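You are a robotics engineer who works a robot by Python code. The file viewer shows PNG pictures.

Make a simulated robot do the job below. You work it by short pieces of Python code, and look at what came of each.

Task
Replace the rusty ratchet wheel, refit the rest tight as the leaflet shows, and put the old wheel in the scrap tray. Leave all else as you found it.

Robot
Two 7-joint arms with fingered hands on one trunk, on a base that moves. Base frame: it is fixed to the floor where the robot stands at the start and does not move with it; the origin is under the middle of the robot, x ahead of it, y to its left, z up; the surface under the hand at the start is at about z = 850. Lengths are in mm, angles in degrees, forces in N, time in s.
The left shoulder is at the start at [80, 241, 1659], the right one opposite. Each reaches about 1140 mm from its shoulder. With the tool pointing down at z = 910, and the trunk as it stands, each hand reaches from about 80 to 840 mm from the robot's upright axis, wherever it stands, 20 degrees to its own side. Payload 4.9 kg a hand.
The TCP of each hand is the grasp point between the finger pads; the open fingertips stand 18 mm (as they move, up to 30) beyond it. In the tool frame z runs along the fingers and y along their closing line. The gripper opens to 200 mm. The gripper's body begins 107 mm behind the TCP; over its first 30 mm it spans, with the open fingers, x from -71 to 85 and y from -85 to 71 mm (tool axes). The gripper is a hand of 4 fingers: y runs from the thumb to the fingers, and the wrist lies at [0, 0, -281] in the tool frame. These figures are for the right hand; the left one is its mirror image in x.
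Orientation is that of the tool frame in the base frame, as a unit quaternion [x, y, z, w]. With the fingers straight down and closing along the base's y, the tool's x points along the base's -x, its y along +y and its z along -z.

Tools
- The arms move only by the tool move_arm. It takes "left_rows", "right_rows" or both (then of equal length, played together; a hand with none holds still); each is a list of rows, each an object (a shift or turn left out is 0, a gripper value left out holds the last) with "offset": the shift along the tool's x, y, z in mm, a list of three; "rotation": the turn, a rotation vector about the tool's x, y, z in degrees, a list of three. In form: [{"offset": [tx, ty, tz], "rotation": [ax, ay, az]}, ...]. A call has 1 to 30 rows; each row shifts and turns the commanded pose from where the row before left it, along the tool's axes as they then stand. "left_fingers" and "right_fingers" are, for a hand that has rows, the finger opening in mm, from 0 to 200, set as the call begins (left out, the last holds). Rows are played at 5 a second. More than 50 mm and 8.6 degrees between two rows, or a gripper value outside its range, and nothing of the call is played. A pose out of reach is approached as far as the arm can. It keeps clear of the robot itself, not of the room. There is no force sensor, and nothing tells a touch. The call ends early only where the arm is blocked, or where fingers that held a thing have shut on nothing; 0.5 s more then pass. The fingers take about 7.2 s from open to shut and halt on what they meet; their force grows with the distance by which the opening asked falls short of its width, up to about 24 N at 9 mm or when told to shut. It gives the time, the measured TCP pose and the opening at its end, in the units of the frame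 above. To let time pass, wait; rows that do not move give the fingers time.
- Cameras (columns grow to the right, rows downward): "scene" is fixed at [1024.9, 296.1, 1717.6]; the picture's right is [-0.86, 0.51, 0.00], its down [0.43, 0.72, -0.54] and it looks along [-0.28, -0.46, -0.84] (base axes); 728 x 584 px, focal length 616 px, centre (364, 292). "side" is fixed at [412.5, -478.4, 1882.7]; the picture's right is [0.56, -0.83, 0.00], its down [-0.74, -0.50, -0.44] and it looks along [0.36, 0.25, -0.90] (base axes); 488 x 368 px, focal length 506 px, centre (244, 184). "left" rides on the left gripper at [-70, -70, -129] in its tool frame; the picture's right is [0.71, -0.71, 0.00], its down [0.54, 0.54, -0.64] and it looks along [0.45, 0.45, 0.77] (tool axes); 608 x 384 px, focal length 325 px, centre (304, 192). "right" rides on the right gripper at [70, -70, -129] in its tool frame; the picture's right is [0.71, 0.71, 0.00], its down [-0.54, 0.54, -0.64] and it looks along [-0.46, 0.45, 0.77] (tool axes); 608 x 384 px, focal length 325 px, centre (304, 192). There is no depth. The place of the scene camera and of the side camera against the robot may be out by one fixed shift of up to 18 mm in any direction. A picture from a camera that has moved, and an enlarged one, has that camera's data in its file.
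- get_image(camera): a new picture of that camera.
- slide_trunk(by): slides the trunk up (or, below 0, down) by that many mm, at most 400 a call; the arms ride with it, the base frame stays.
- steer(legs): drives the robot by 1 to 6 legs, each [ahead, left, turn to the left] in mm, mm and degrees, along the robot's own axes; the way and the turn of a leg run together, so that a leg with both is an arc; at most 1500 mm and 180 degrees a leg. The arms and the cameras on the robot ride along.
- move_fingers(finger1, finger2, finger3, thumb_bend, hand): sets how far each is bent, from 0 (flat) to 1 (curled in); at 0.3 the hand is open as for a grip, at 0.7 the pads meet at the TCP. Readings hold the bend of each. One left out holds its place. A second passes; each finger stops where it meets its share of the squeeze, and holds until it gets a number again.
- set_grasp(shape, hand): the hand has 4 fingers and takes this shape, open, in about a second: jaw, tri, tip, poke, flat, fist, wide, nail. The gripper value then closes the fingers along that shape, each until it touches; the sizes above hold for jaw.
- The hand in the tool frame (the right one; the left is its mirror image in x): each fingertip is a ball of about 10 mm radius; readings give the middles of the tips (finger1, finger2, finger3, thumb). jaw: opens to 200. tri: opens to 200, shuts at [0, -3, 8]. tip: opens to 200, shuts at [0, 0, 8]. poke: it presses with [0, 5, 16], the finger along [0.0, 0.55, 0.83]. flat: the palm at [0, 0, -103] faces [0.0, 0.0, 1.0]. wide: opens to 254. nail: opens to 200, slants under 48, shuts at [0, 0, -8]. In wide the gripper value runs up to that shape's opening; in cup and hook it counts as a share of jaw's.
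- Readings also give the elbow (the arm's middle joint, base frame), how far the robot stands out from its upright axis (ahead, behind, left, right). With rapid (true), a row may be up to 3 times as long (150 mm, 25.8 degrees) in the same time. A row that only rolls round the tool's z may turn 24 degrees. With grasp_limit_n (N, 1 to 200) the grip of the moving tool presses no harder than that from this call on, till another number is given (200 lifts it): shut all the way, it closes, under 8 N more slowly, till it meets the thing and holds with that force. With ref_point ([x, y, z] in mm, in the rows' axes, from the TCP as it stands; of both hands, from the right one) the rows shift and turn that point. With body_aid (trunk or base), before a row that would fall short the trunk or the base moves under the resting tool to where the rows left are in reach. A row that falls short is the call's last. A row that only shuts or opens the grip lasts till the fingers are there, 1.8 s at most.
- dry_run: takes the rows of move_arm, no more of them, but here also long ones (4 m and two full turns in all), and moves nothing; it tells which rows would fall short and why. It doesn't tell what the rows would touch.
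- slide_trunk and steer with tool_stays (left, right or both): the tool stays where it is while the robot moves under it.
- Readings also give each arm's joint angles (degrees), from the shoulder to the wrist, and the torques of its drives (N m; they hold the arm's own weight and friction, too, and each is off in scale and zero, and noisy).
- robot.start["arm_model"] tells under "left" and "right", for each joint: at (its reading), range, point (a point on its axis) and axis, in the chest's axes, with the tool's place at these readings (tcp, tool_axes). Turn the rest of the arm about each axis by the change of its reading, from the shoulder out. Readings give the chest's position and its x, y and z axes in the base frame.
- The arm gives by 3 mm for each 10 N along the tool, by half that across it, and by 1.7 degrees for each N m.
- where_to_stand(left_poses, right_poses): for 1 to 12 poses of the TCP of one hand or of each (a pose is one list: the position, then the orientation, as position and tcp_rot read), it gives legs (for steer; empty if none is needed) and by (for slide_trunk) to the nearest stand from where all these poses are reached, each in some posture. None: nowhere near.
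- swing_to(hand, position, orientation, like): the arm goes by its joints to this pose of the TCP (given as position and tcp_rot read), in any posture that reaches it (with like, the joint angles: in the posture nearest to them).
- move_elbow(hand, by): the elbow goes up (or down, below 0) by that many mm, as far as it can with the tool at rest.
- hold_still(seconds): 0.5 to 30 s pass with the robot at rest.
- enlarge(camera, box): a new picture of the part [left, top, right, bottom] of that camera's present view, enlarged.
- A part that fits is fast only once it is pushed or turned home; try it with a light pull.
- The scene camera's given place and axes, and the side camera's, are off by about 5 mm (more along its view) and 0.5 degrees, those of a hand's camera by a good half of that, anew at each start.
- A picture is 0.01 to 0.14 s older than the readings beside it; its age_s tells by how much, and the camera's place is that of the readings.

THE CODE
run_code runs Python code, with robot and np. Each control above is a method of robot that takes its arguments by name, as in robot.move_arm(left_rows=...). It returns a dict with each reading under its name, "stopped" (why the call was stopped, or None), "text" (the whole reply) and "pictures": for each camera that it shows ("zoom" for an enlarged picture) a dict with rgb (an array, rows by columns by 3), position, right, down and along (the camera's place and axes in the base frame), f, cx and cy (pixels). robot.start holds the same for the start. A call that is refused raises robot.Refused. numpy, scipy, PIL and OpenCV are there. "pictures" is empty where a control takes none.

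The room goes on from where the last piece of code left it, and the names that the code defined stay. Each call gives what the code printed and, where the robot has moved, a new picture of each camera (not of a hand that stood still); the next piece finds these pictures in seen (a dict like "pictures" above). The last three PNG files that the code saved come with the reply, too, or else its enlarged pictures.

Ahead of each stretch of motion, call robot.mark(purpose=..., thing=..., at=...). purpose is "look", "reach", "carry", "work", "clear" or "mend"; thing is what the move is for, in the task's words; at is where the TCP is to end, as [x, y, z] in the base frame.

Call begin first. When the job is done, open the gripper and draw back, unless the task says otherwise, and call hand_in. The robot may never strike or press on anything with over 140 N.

Request:
begin()

```text
The code runs in /workdir/runs/start0.
clock: 0.0
left_position: [583.6, 64.4, 1060.8]
left_tcp_rot: [-0.001, 1.0, 0.0, -0.001]
left_opening: 200.0
left_shape: jaw
left_bend: [0.3, 0.3, 0.3, 0.3]
left_fingertips: [[-110.1, -0.6, 8.2], [0.6, 109.9, 7.8], [109.4, 0.3, 8.1], [0.0, -109.7, 8.2]]
left_joint angles: [-18.4, 11.7, -1.2, 100.0, 0.2, -111.6, 109.6]
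left_joint torques: [0.61, 18.28, -0.31, 13.67, 0.0, -0.02, -0.13]
left_elbow: [203.5, 199.1, 1225.6]
right_position: [542.0, -433.5, 1068.0]
right_tcp_rot: [0.0, 1.0, 0.001, -0.001]
right_opening: 200.0
right_shape: jaw
right_bend: [0.3, 0.3, 0.3, 0.3]
right_fingertips: [[109.3, 0.4, 8.1], [0.1, 109.0, 7.7], [-109.5, 0.2, 8.2], [-0.4, -110.4, 8.0]]
right_joint angles: [19.4, 7.8, 3.6, 106.1, -0.5, -113.8, -113.2]
right_joint torques: [0.65, 18.68, -0.7, 11.8, -0.24, -0.11, 0.03]
right_elbow: [176.4, -277.1, 1222.5]
trunk travel left (down, up): [-676.0, 164.0]
robot x, y, heading: [-0.7, 0.3, -0.2]
stands out: [705.0, 300.0, 338.0, 554.0]
chest position: [5.3, -2.3, 1658.1]
chest axes: [[1.0, 0.0, -0.0033], [0.0, 1.0, 0.001], [0.0033, -0.001, 1.0]]
at 0 s; pictures: scene, right, left, side
```

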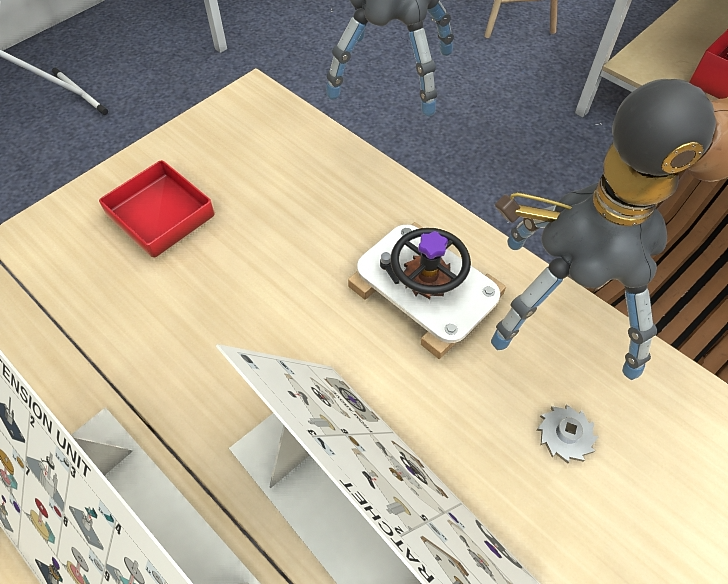

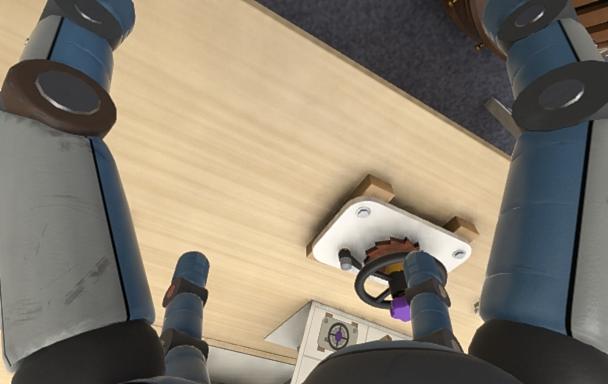

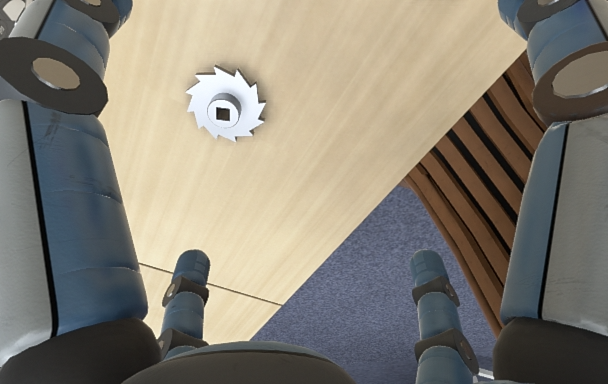

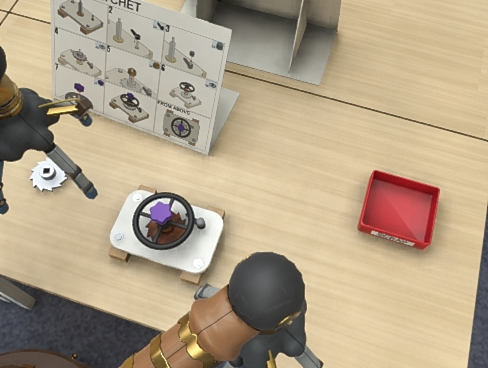

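```python
from PIL import Image
def sv(p,name,scale=1):
    im=Image.fromarray(p['rgb'].astype(np.uint8))
    if scale!=1: im=im.resize((int(im.width*scale),int(im.height*scale)),Image.LANCZOS)
    im.save(name)
def zoom(cam,box,name=None,scale=1):
    r=robot.enlarge(camera=cam,box=box)
    p=r['pictures']['zoom']
    if name: sv(p,name,scale)
    return p
z1=zoom('side',[45,0,235,155],'a.png')
print(z1['rgb'].shape,{k:v for k,v in z1.items() if k!='rgb'})
z2=zoom('scene',[340,200,520,360],'b.png')
z3=zoom('side',[100,175,235,290],'c.png')
print(robot.start.keys())
print(robot.start['arm_model'])
```

```text
(368, 488, 3) {'position': array([ 412.5, -478.4, 1882.7]), 'right': array([ 0.5614, -0.8275,  0.    ]), 'down': array([-0.7442, -0.5049, -0.4374]), 'along': array([ 0.3619,  0.2455, -0.8993]), 'f': 1200.2, 'cx': 490.9, 'cy': 436.9, 'age_s': 0.039}
dict_keys(['stopped', 'text', 'clock', 'left_position', 'left_tcp_rot', 'left_opening', 'left_shape', 'left_bend', 'left_fingertips', 'left_joint angles', 'left_joint torques', 'left_elbow', 'right_position', 'right_tcp_rot', 'right_opening', 'right_shape', 'right_bend', 'right_fingertips', 'right_joint angles', 'right_joint torques', 'right_elbow', 'trunk travel left (down, up)', 'robot x, y, heading', 'stands out', 'chest position', 'chest axes', 'pictures', 'arm_model'])
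{'left': {'at': [-18.38, 11.68, -1.16, 100.02, 0.21, -111.57, 109.59], 'range': [[-107.0, 107.0], [-66.0, 124.0], [-147.0, 147.0], [2.0, 147.0], [-164.0, 164.0], [-115.0, 115.0], [-172.0, 172.0]], 'point': [[74.1, 242.8, 110.5], [74.5, 242.7, 0.1], [100.7, 234.0, -131.1], [200.0, 200.1, -429.0], [330.1, 153.9, -418.1], [575.4, 66.5, -313.5], [575.8, 66.4, -383.5]], 'axis': [[-0.0033, 0.001, 1.0], [-0.3154, -0.949, -0.0001], [-0.1953, 0.0648, 0.9786], [-0.3342, -0.9425, -0.0042], [-0.874, 0.3116, -0.3728], [-0.3354, -0.9421, -0.0009], [-0.0055, 0.001, 1.0]], 'slides': [False, False, False, False, False, False, False], 'tcp': [577.0, 66.2, -594.2], 'tool_axes': [[-1.0, 0.0001, -0.0055], [0.0001, 1.0, -0.001], [0.0055, -0.001, -1.0]]}, 'right': {'at': [19.41, 7.84, 3.64, 106.07, -0.49, -113.77, -113.21], 'range': [[-107.0, 107.0], [-66.0, 124.0], [-147.0, 147.0], [2.0, 147.0], [-164.0, 164.0], [-115.0, 115.0], [-172.0, 172.0]], 'point': [[74.1, -239.1, 111.0], [74.5, -239.2, 0.6], [92.2, -245.4, -132.2], [171.2, -276.0, -436.4], [297.7, -329.9, -420.3], [533.2, -431.0, -305.7], [533.6, -431.1, -375.7]], 'axis': [[0.0033, -0.001, -1.0], [-0.3323, -0.9432, -0.0001], [0.1319, -0.0463, -0.9902], [-0.3909, -0.9204, -0.009], [0.8389, -0.3602, 0.4081], [-0.3941, -0.9191, -0.0012], [0.0055, -0.0011, -1.0]], 'slides': [False, False, False, False, False, False, False], 'tcp': [534.7, -431.3, -586.4], 'tool_axes': [[-1.0, 0.0001, -0.0055], [0.0001, 1.0, -0.0011], [0.0055, -0.0011, -1.0]]}}
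at 0 s; pictures: a.png, b.png, c.png
```

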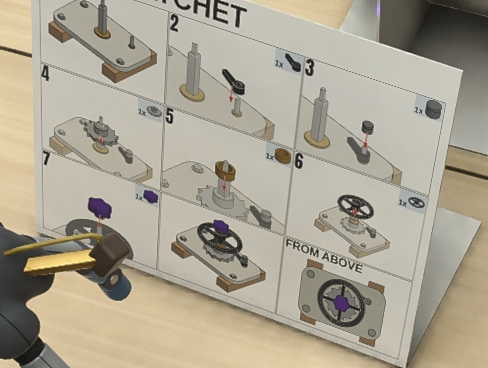

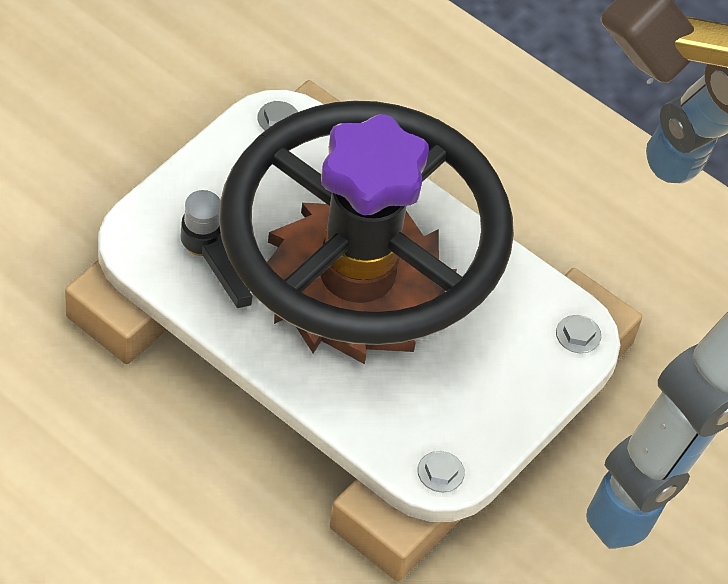

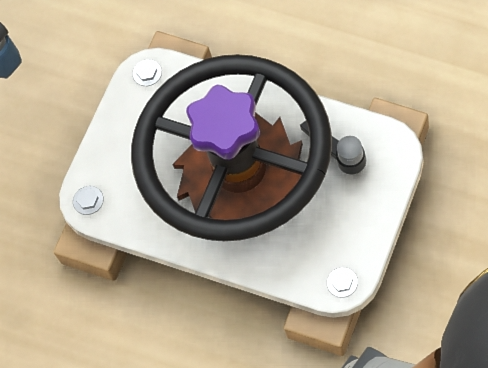

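```python
def tile(cam,boxes,name,ncol=2,scale=1.5):
    ims=[Image.fromarray(zoom(cam,b)['rgb'].astype(np.uint8)) for b in boxes]
    w,h=ims[0].size
    w=int(w*scale);h=int(h*scale)
    nr=(len(ims)+ncol-1)//ncol
    T=Image.new('RGB',(w*ncol,h*nr))
    for i,im in enumerate(ims): T.paste(im.resize((w,h),Image.LANCZOS),((i%ncol)*w,(i//ncol)*h))
    T.save(name)
def bx(cx,cy,w,asp=368/488): return [cx-w/2,cy-w*asp/2,cx+w/2,cy+w*asp/2]
tile('side',[bx(82,27,70),bx(133,33,70),bx(194,52,70),bx(80,57,70)],'a.png')
tile('side',[bx(132,70,70),bx(188,85,70),bx(80,95,70),bx(130,108,70)],'b.png')
tile('side',[bx(182,125,70),bx(400,210,110),bx(48,175,60),bx(290,40,140)],'c.png')
```

```text
Traceback (most recent call last):
  File "code2", line 13, in <module>
    tile('side',[bx(182,125,70),bx(400,210,110),bx(48,175,60),bx(290,40,140)],'c.png')
    ~~~~^^^^^^^^^^^^^^^^^^^^^^^^^^^^^^^^^^^^^^^^^^^^^^^^^^^^^^^^^^^^^^^^^^^^^^^^^^^^^^
  File "code2", line 3, in tile
    ims=[Image.fromarray(zoom(cam,b)['rgb'].astype(np.uint8)) for b in boxes]
                         ~~~~^^^^^^^
  File "code1", line 8, in zoom
    r=robot.enlarge(camera=cam,box=box)
Refused: -12.786885245901637 is not a number from 0 to 368
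at 0 s; pictures: a.png, b.png
```

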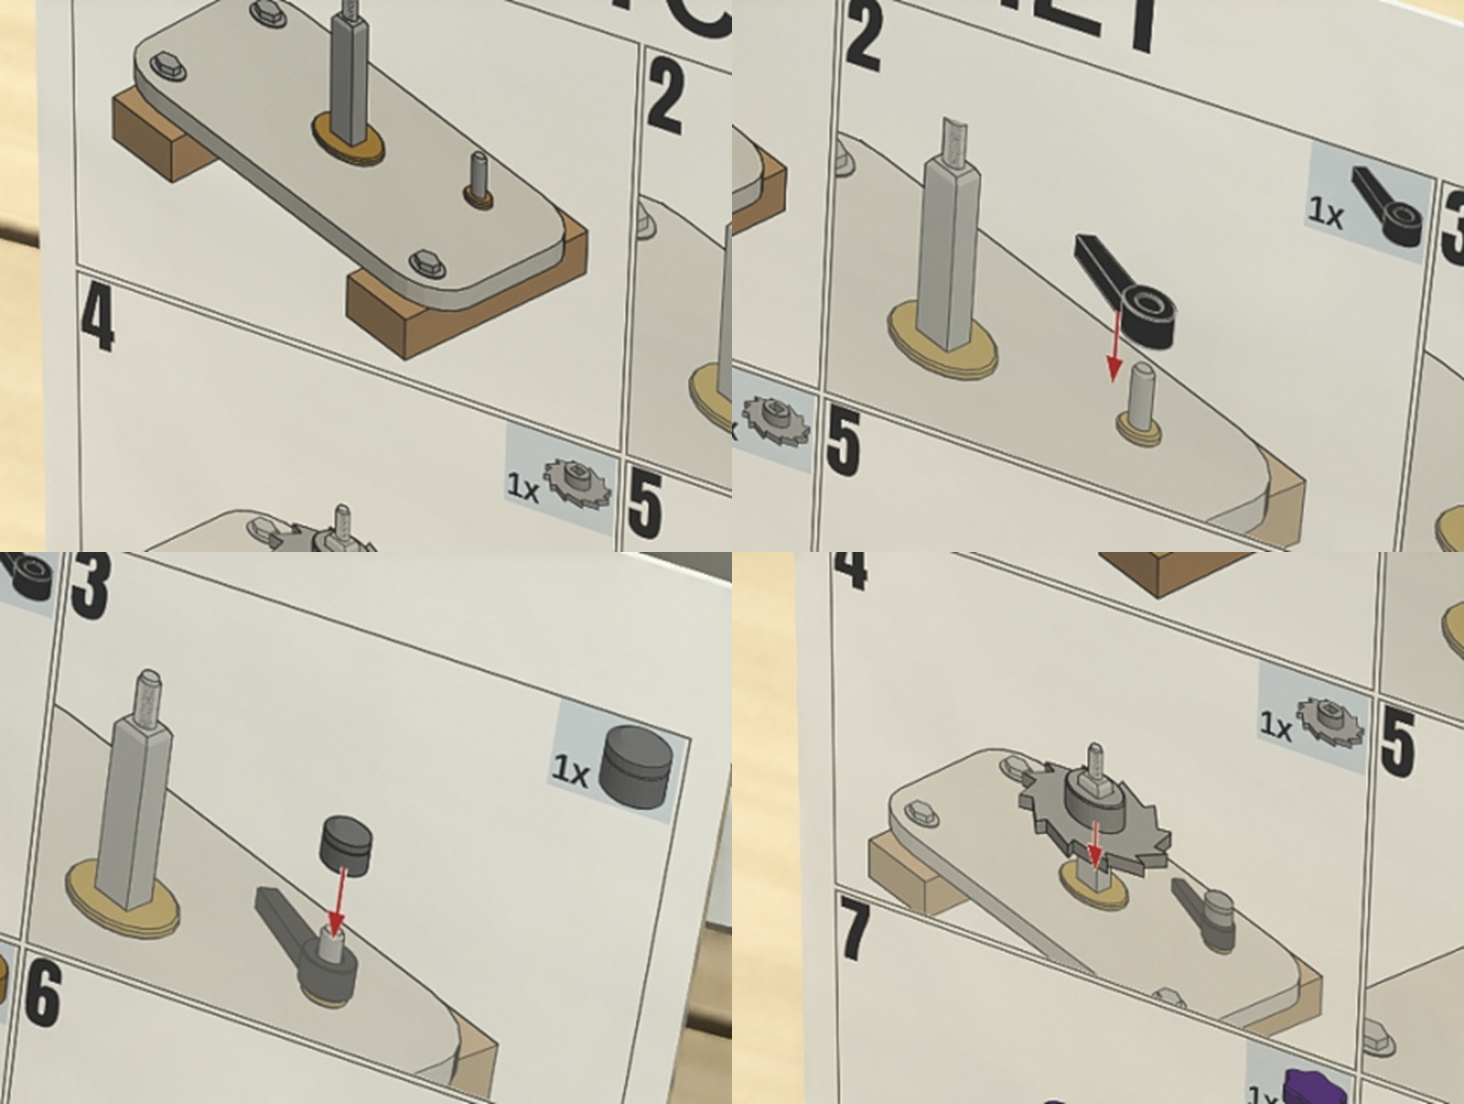

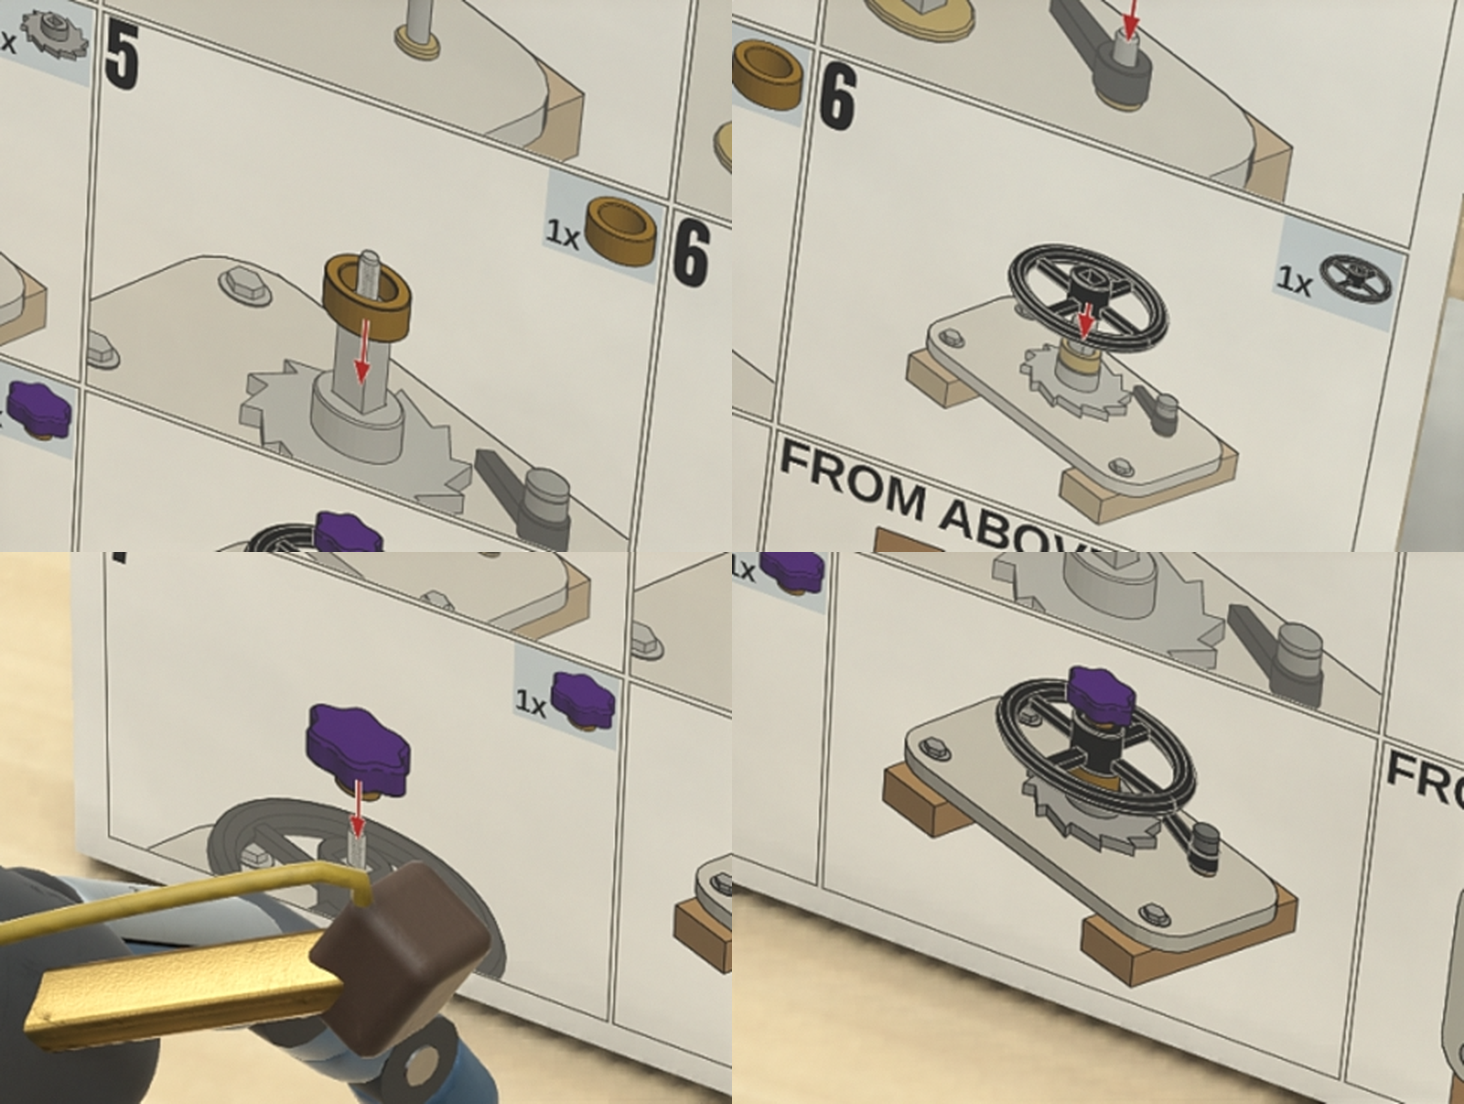

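```python
tile('side',[bx(182,125,70),bx(400,210,120),bx(48,175,60),bx(165,220,85)],'a.png')
A=584/728
tile('scene',[bx(432,262,121,A),bx(567,433,121,A),bx(157,208,140,A),bx(400,275,121,A)],'b.png',scale=1)
tile('right',[bx(395,270,150,384/608),bx(395,240,240,384/608)],'c.png',ncol=1)
```

```text
at 0 s; pictures: a.png, b.png, c.png
```

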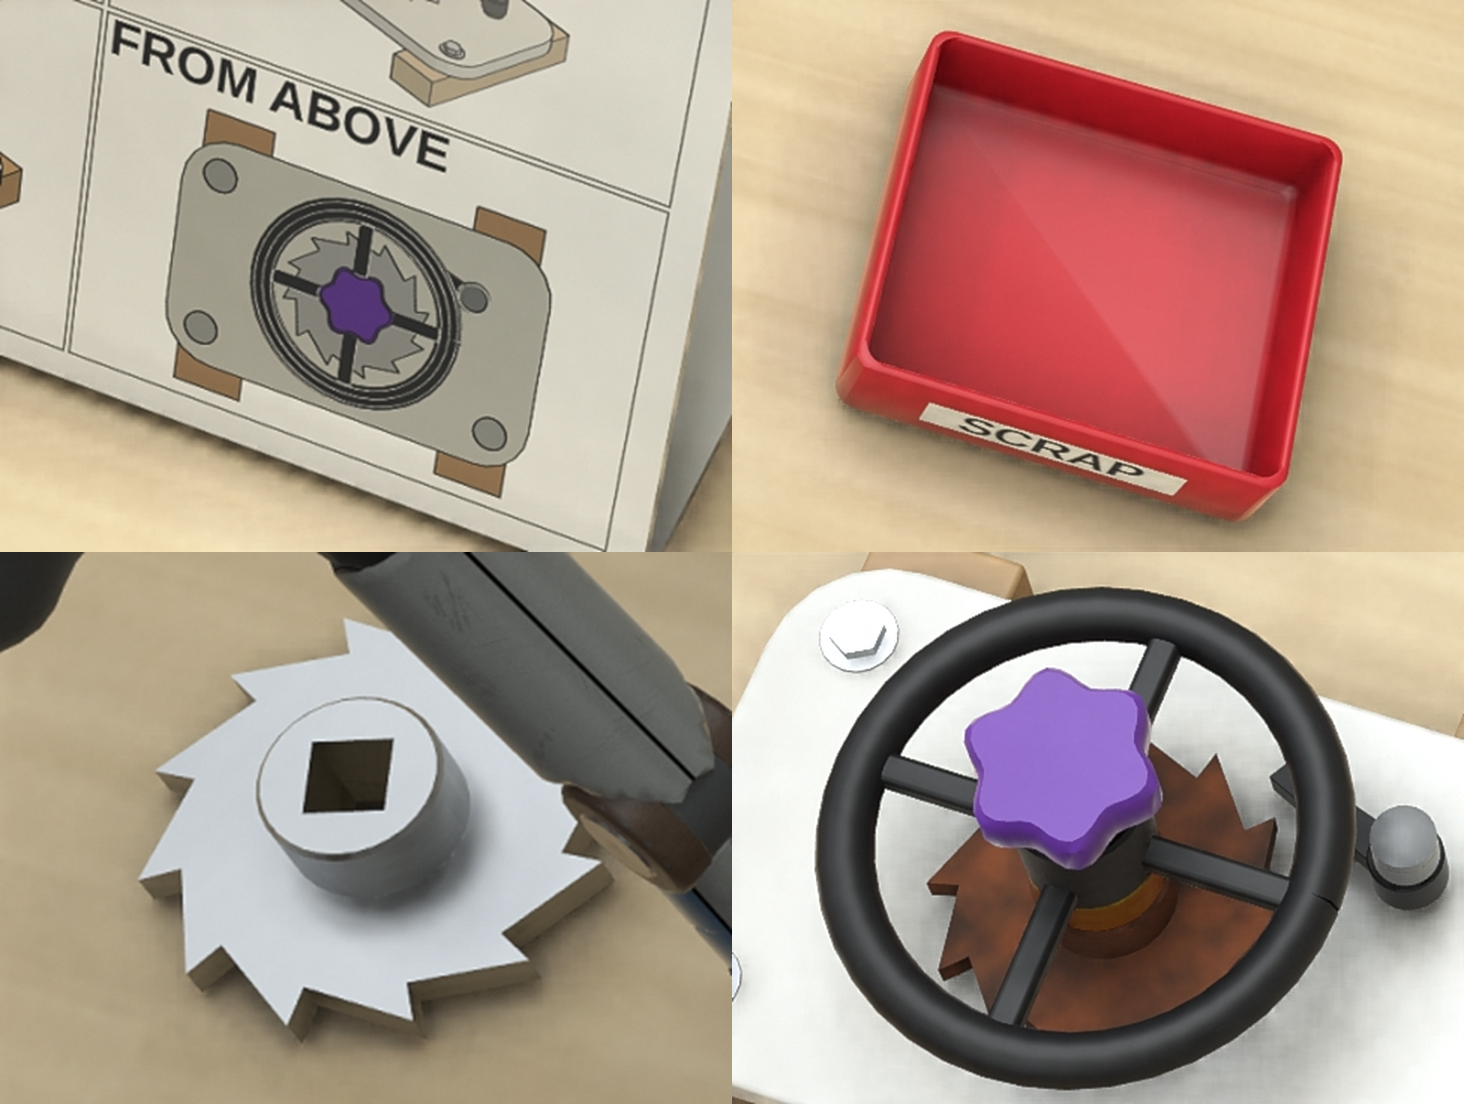

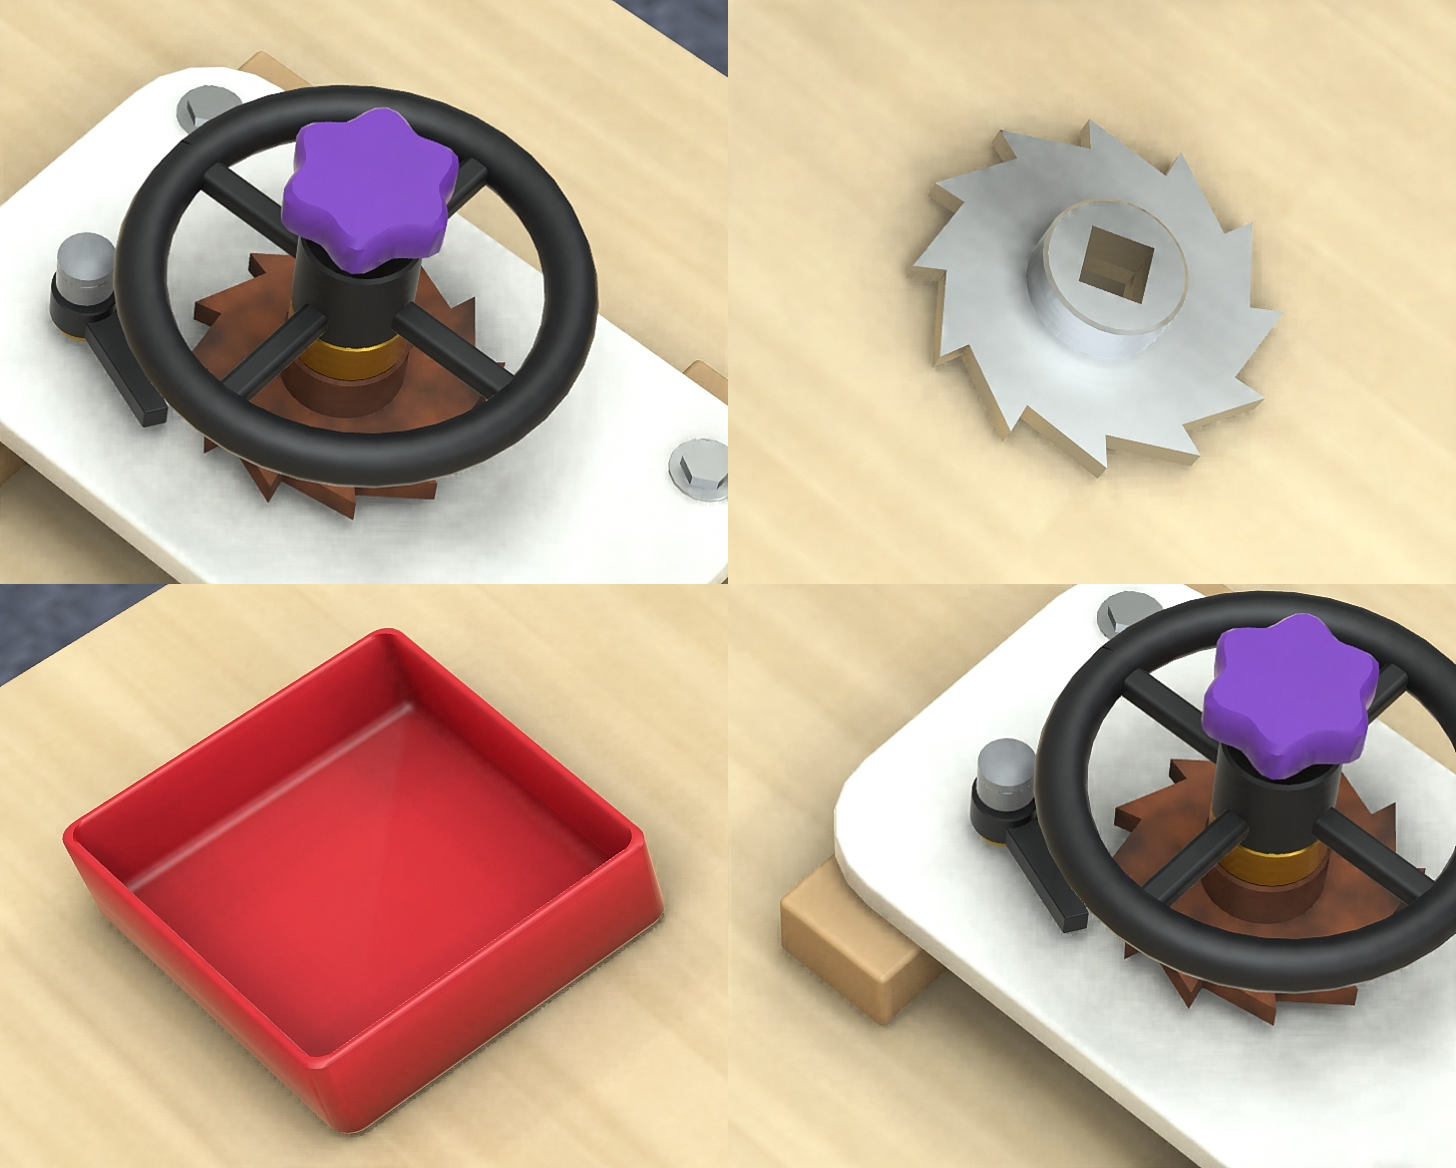

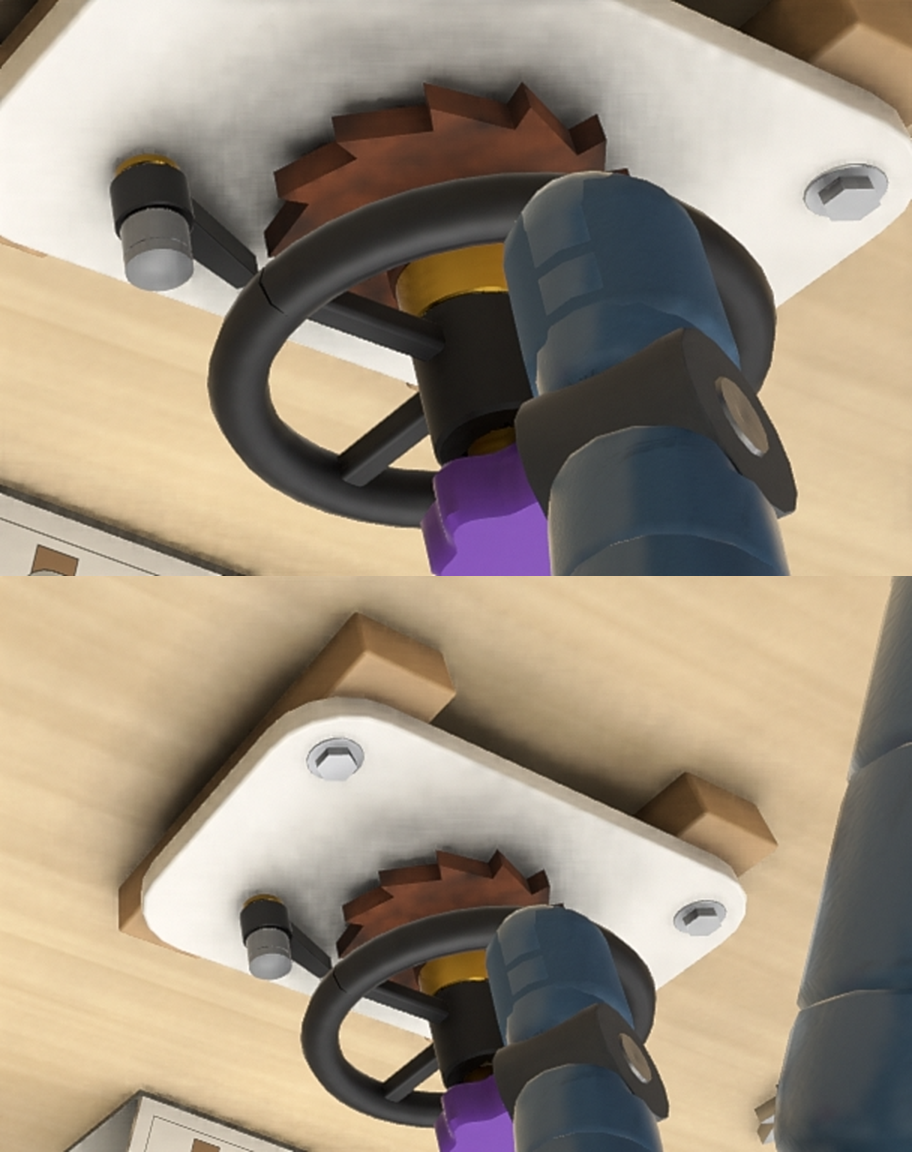

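```python
import cv2
from scipy.spatial.transform import Rotation as Rot
from scipy.optimize import least_squares
np.set_printoptions(precision=2,suppress=True,linewidth=160)
def ray(p,u,v):
    d=np.array(p['along'])+np.array(p['right'])*(u-p['cx'])/p['f']+np.array(p['down'])*(v-p['cy'])/p['f']
    return np.array(p['position'],float),d/np.linalg.norm(d)
def proj(p,X):
    X=np.asarray(X,float)-np.array(p['position'])
    z=X@np.array(p['along'])
    return np.stack([p['cx']+p['f']*(X@np.array(p['right']))/z,p['cy']+p['f']*(X@np.array(p['down']))/z],-1)
def onz(p,u,v,z):
    o,d=ray(p,u,v); return o+d*(z-o[2])/d[2]
def tri(obs):
    A=np.zeros((3,3));b=np.zeros(3);R=[]
    for p,u,v in obs:
        o,d=ray(p,u,v);M=np.eye(3)-np.outer(d,d);A+=M;b+=M@o;R.append((o,M))
    X=np.linalg.solve(A,b)
    return X,[round(float(np.linalg.norm(M@(X-o))),2) for o,M in R]
ASP={'scene':584/728,'side':368/488,'left':384/608,'right':384/608}
SZ={'scene':(728,584),'side':(488,368),'left':(608,384),'right':(608,384)}
def zc(cam,cx,cy,w):
    W,H=SZ[cam];h=w*ASP[cam]
    cx=min(max(cx,w/2+.01),W-w/2-.01);cy=min(max(cy,h/2+.01),H-h/2-.01)
    return zoom(cam,[float(x) for x in bx(cx,cy,w,ASP[cam])])
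S0=zc('scene',428,290,170); sv(S0,'a.png',2)
D0=zc('side',167,233,140); sv(D0,'b.png',3)
R0=zc('right',392,245,200); sv(R0,'c.png',2)
for c in ['scene','side','left','right']:
    print(c,{k:v for k,v in robot.start['pictures'][c].items() if k!='rgb'})
for p in (S0,D0,R0): print(p['f'],p['cx'],p['cy'])
```

```text
scene {'position': array([1024.9,  296.1, 1717.6]), 'right': array([-0.86,  0.51,  0.  ]), 'down': array([ 0.43,  0.72, -0.54]), 'along': array([-0.28, -0.46, -0.84]), 'f': 616.0, 'cx': 364.0, 'cy': 292.0, 'age_s': 0.052}
side {'position': array([ 412.5, -478.4, 1882.7]), 'right': array([ 0.56, -0.83,  0.  ]), 'down': array([-0.74, -0.5 , -0.44]), 'along': array([ 0.36,  0.25, -0.9 ]), 'f': 505.5, 'cx': 244.0, 'cy': 184.0, 'age_s': 0.039}
left {'position': array([ 652.8,   -5.9, 1189.7]), 'right': array([-0.71, -0.71,  0.  ]), 'down': array([-0.54,  0.54,  0.64]), 'along': array([-0.46,  0.46, -0.76]), 'f': 324.8, 'cx': 304.0, 'cy': 192.0, 'age_s': 0.034}
right {'position': array([ 471. , -504.8, 1197.2]), 'right': array([-0.71,  0.71,  0.  ]), 'down': array([0.54, 0.54, 0.64]), 'along': array([ 0.45,  0.45, -0.77]), 'f': 324.8, 'cx': 304.0, 'cy': 192.0, 'age_s': 0.022}
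2637.4 90.0 300.6
1761.7 512.3 13.2
986.7 36.7 31.0
at 0 s; pictures: a.png, b.png, c.png
```

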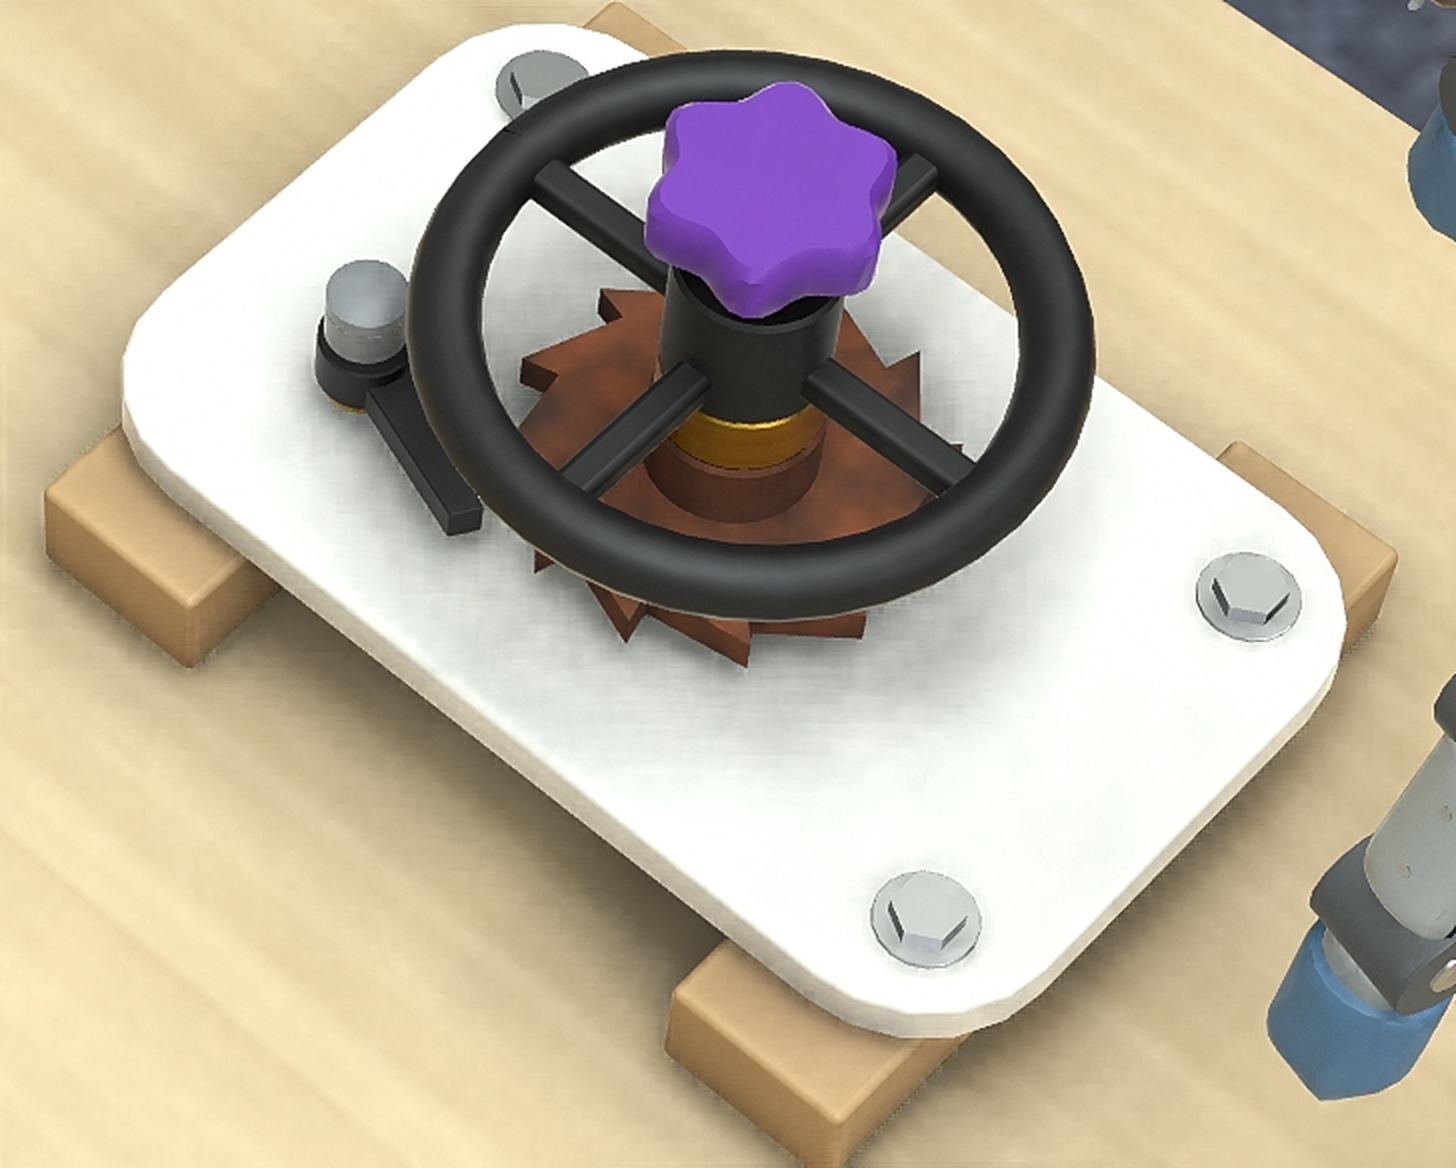

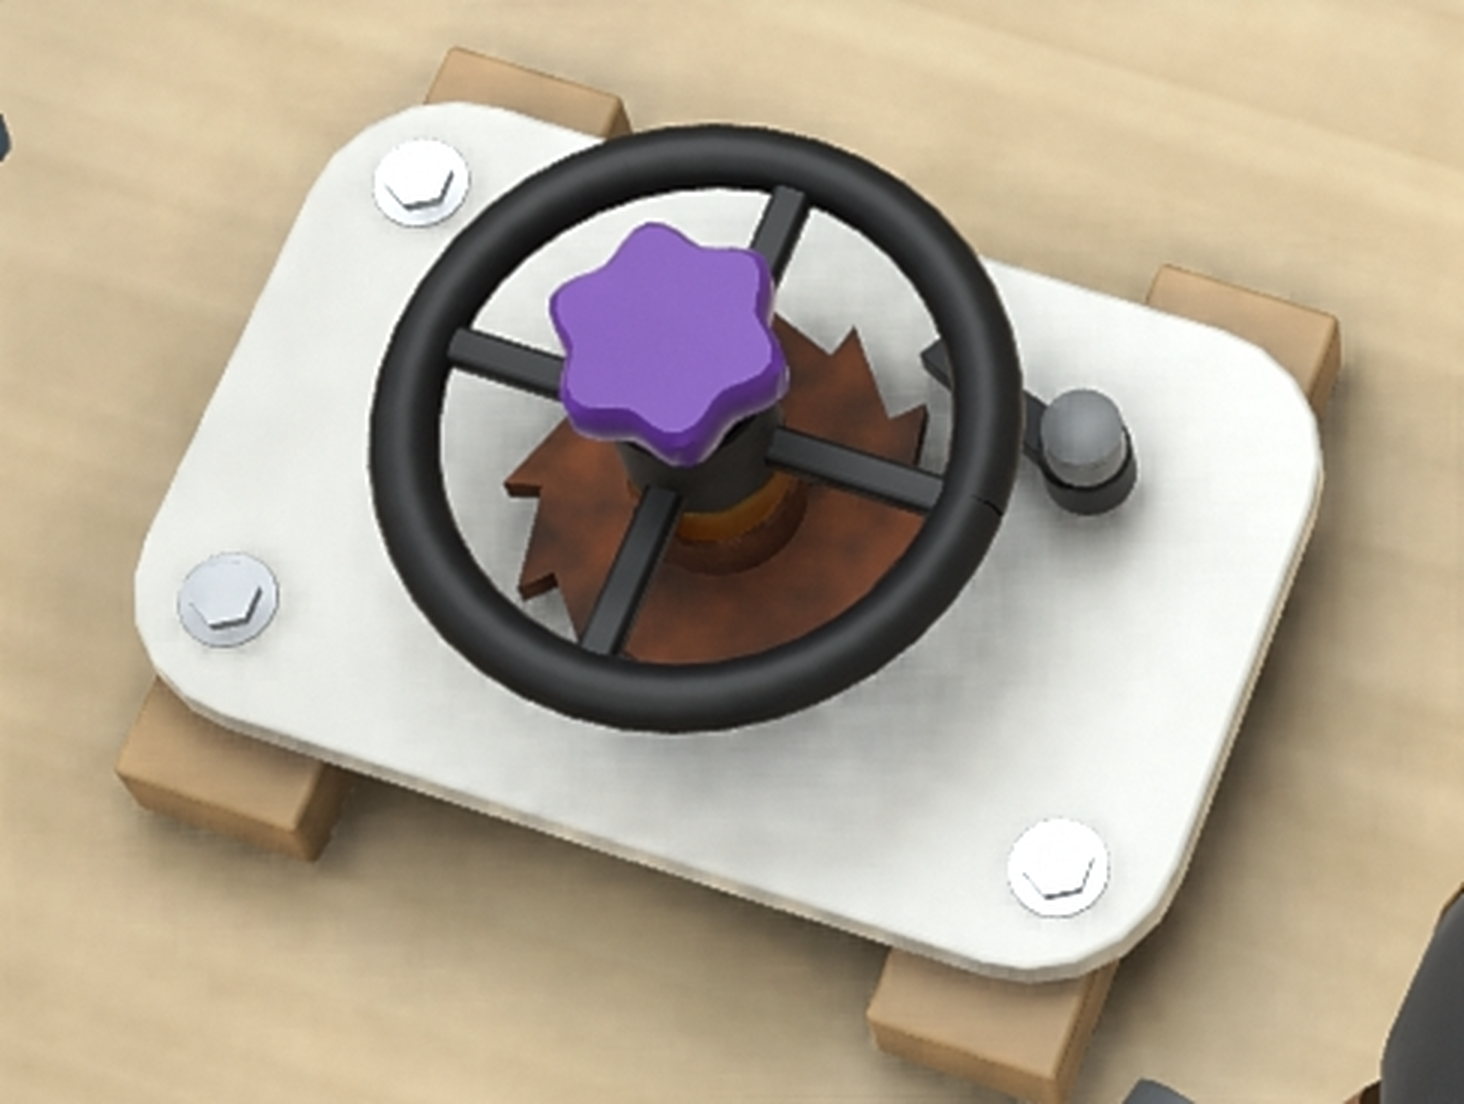

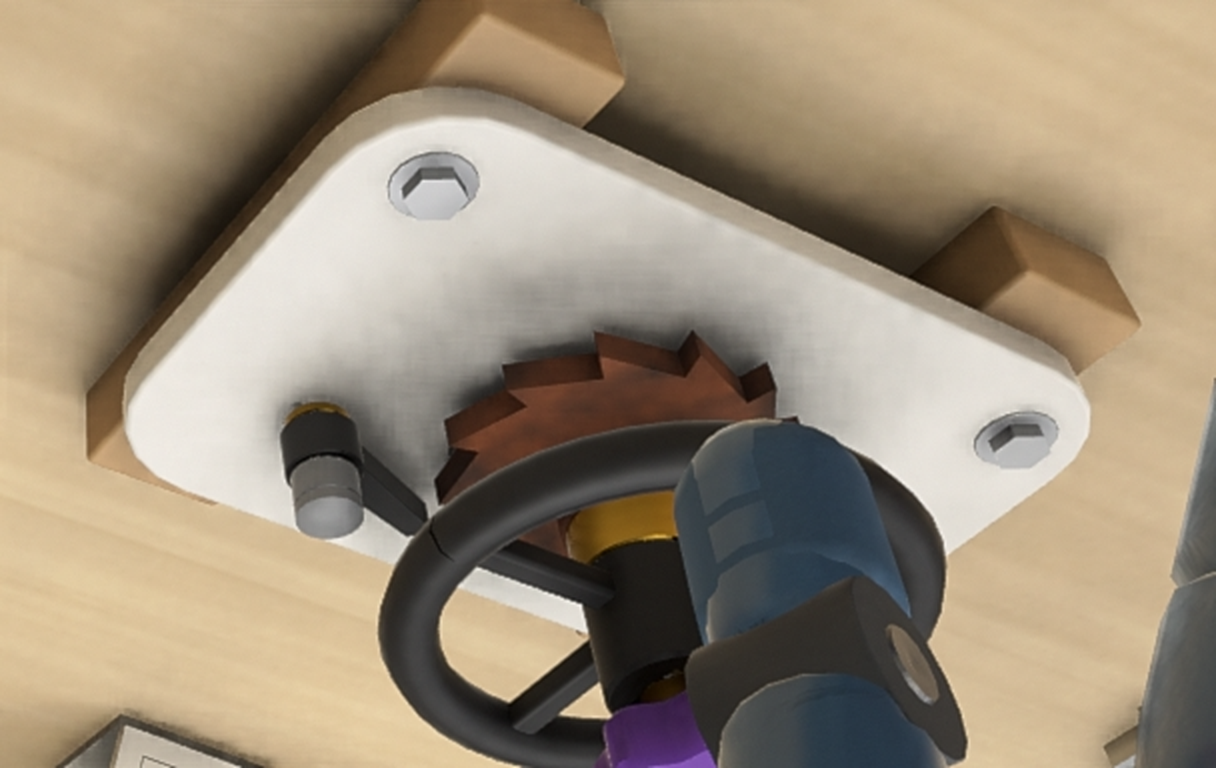

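```python
S1=zc('scene',567,433,121); sv(S1,'a.png',2)
D1=zc('side',48,175,81); sv(D1,'b.png',3)
L1=zc('left',226,104,140); sv(L1,'c.png',2)
s=lambda u,v:(S0,u/2,v/2); d=lambda u,v:(D0,u/3,v/3); r_=lambda u,v:(R0,u/2,v/2)
F={'boltFL':[s(926,918),d(421,182)],
'boltNL':[s(1249,596),d(228,599),r_(1016,439)],
'boltNR':[s(543,88),d(1058,867),r_(433,185)],
'cap':[s(367,294),d(1083,428),r_(330,516)],
'knob':[s(772,182),d(664,328)],
}
for k,o in F.items():
    print(k,tri(o[:2]),tri(o) if len(o)>2 else '')
```

```text
boltFL (array([662.6 , -34.97, 880.47]), [5.86, 5.86]) 
boltNL (array([569.58, -61.27, 879.84]), [5.7, 5.7]) (array([573.19, -61.91, 880.94]), [2.75, 9.0, 6.59])
boltNR (array([ 618.41, -231.62,  880.05]), [5.52, 5.52]) (array([ 621.52, -232.97,  880.84]), [2.23, 8.87, 6.68])
cap (array([ 687.77, -189.23,  908.28]), [5.37, 5.37]) (array([ 690.8 , -190.68,  909.92]), [2.04, 8.8, 6.79])
knob (array([ 641.14, -133.14,  975.39]), [5.16, 5.16])
at 0 s; pictures: a.png, b.png, c.png
```

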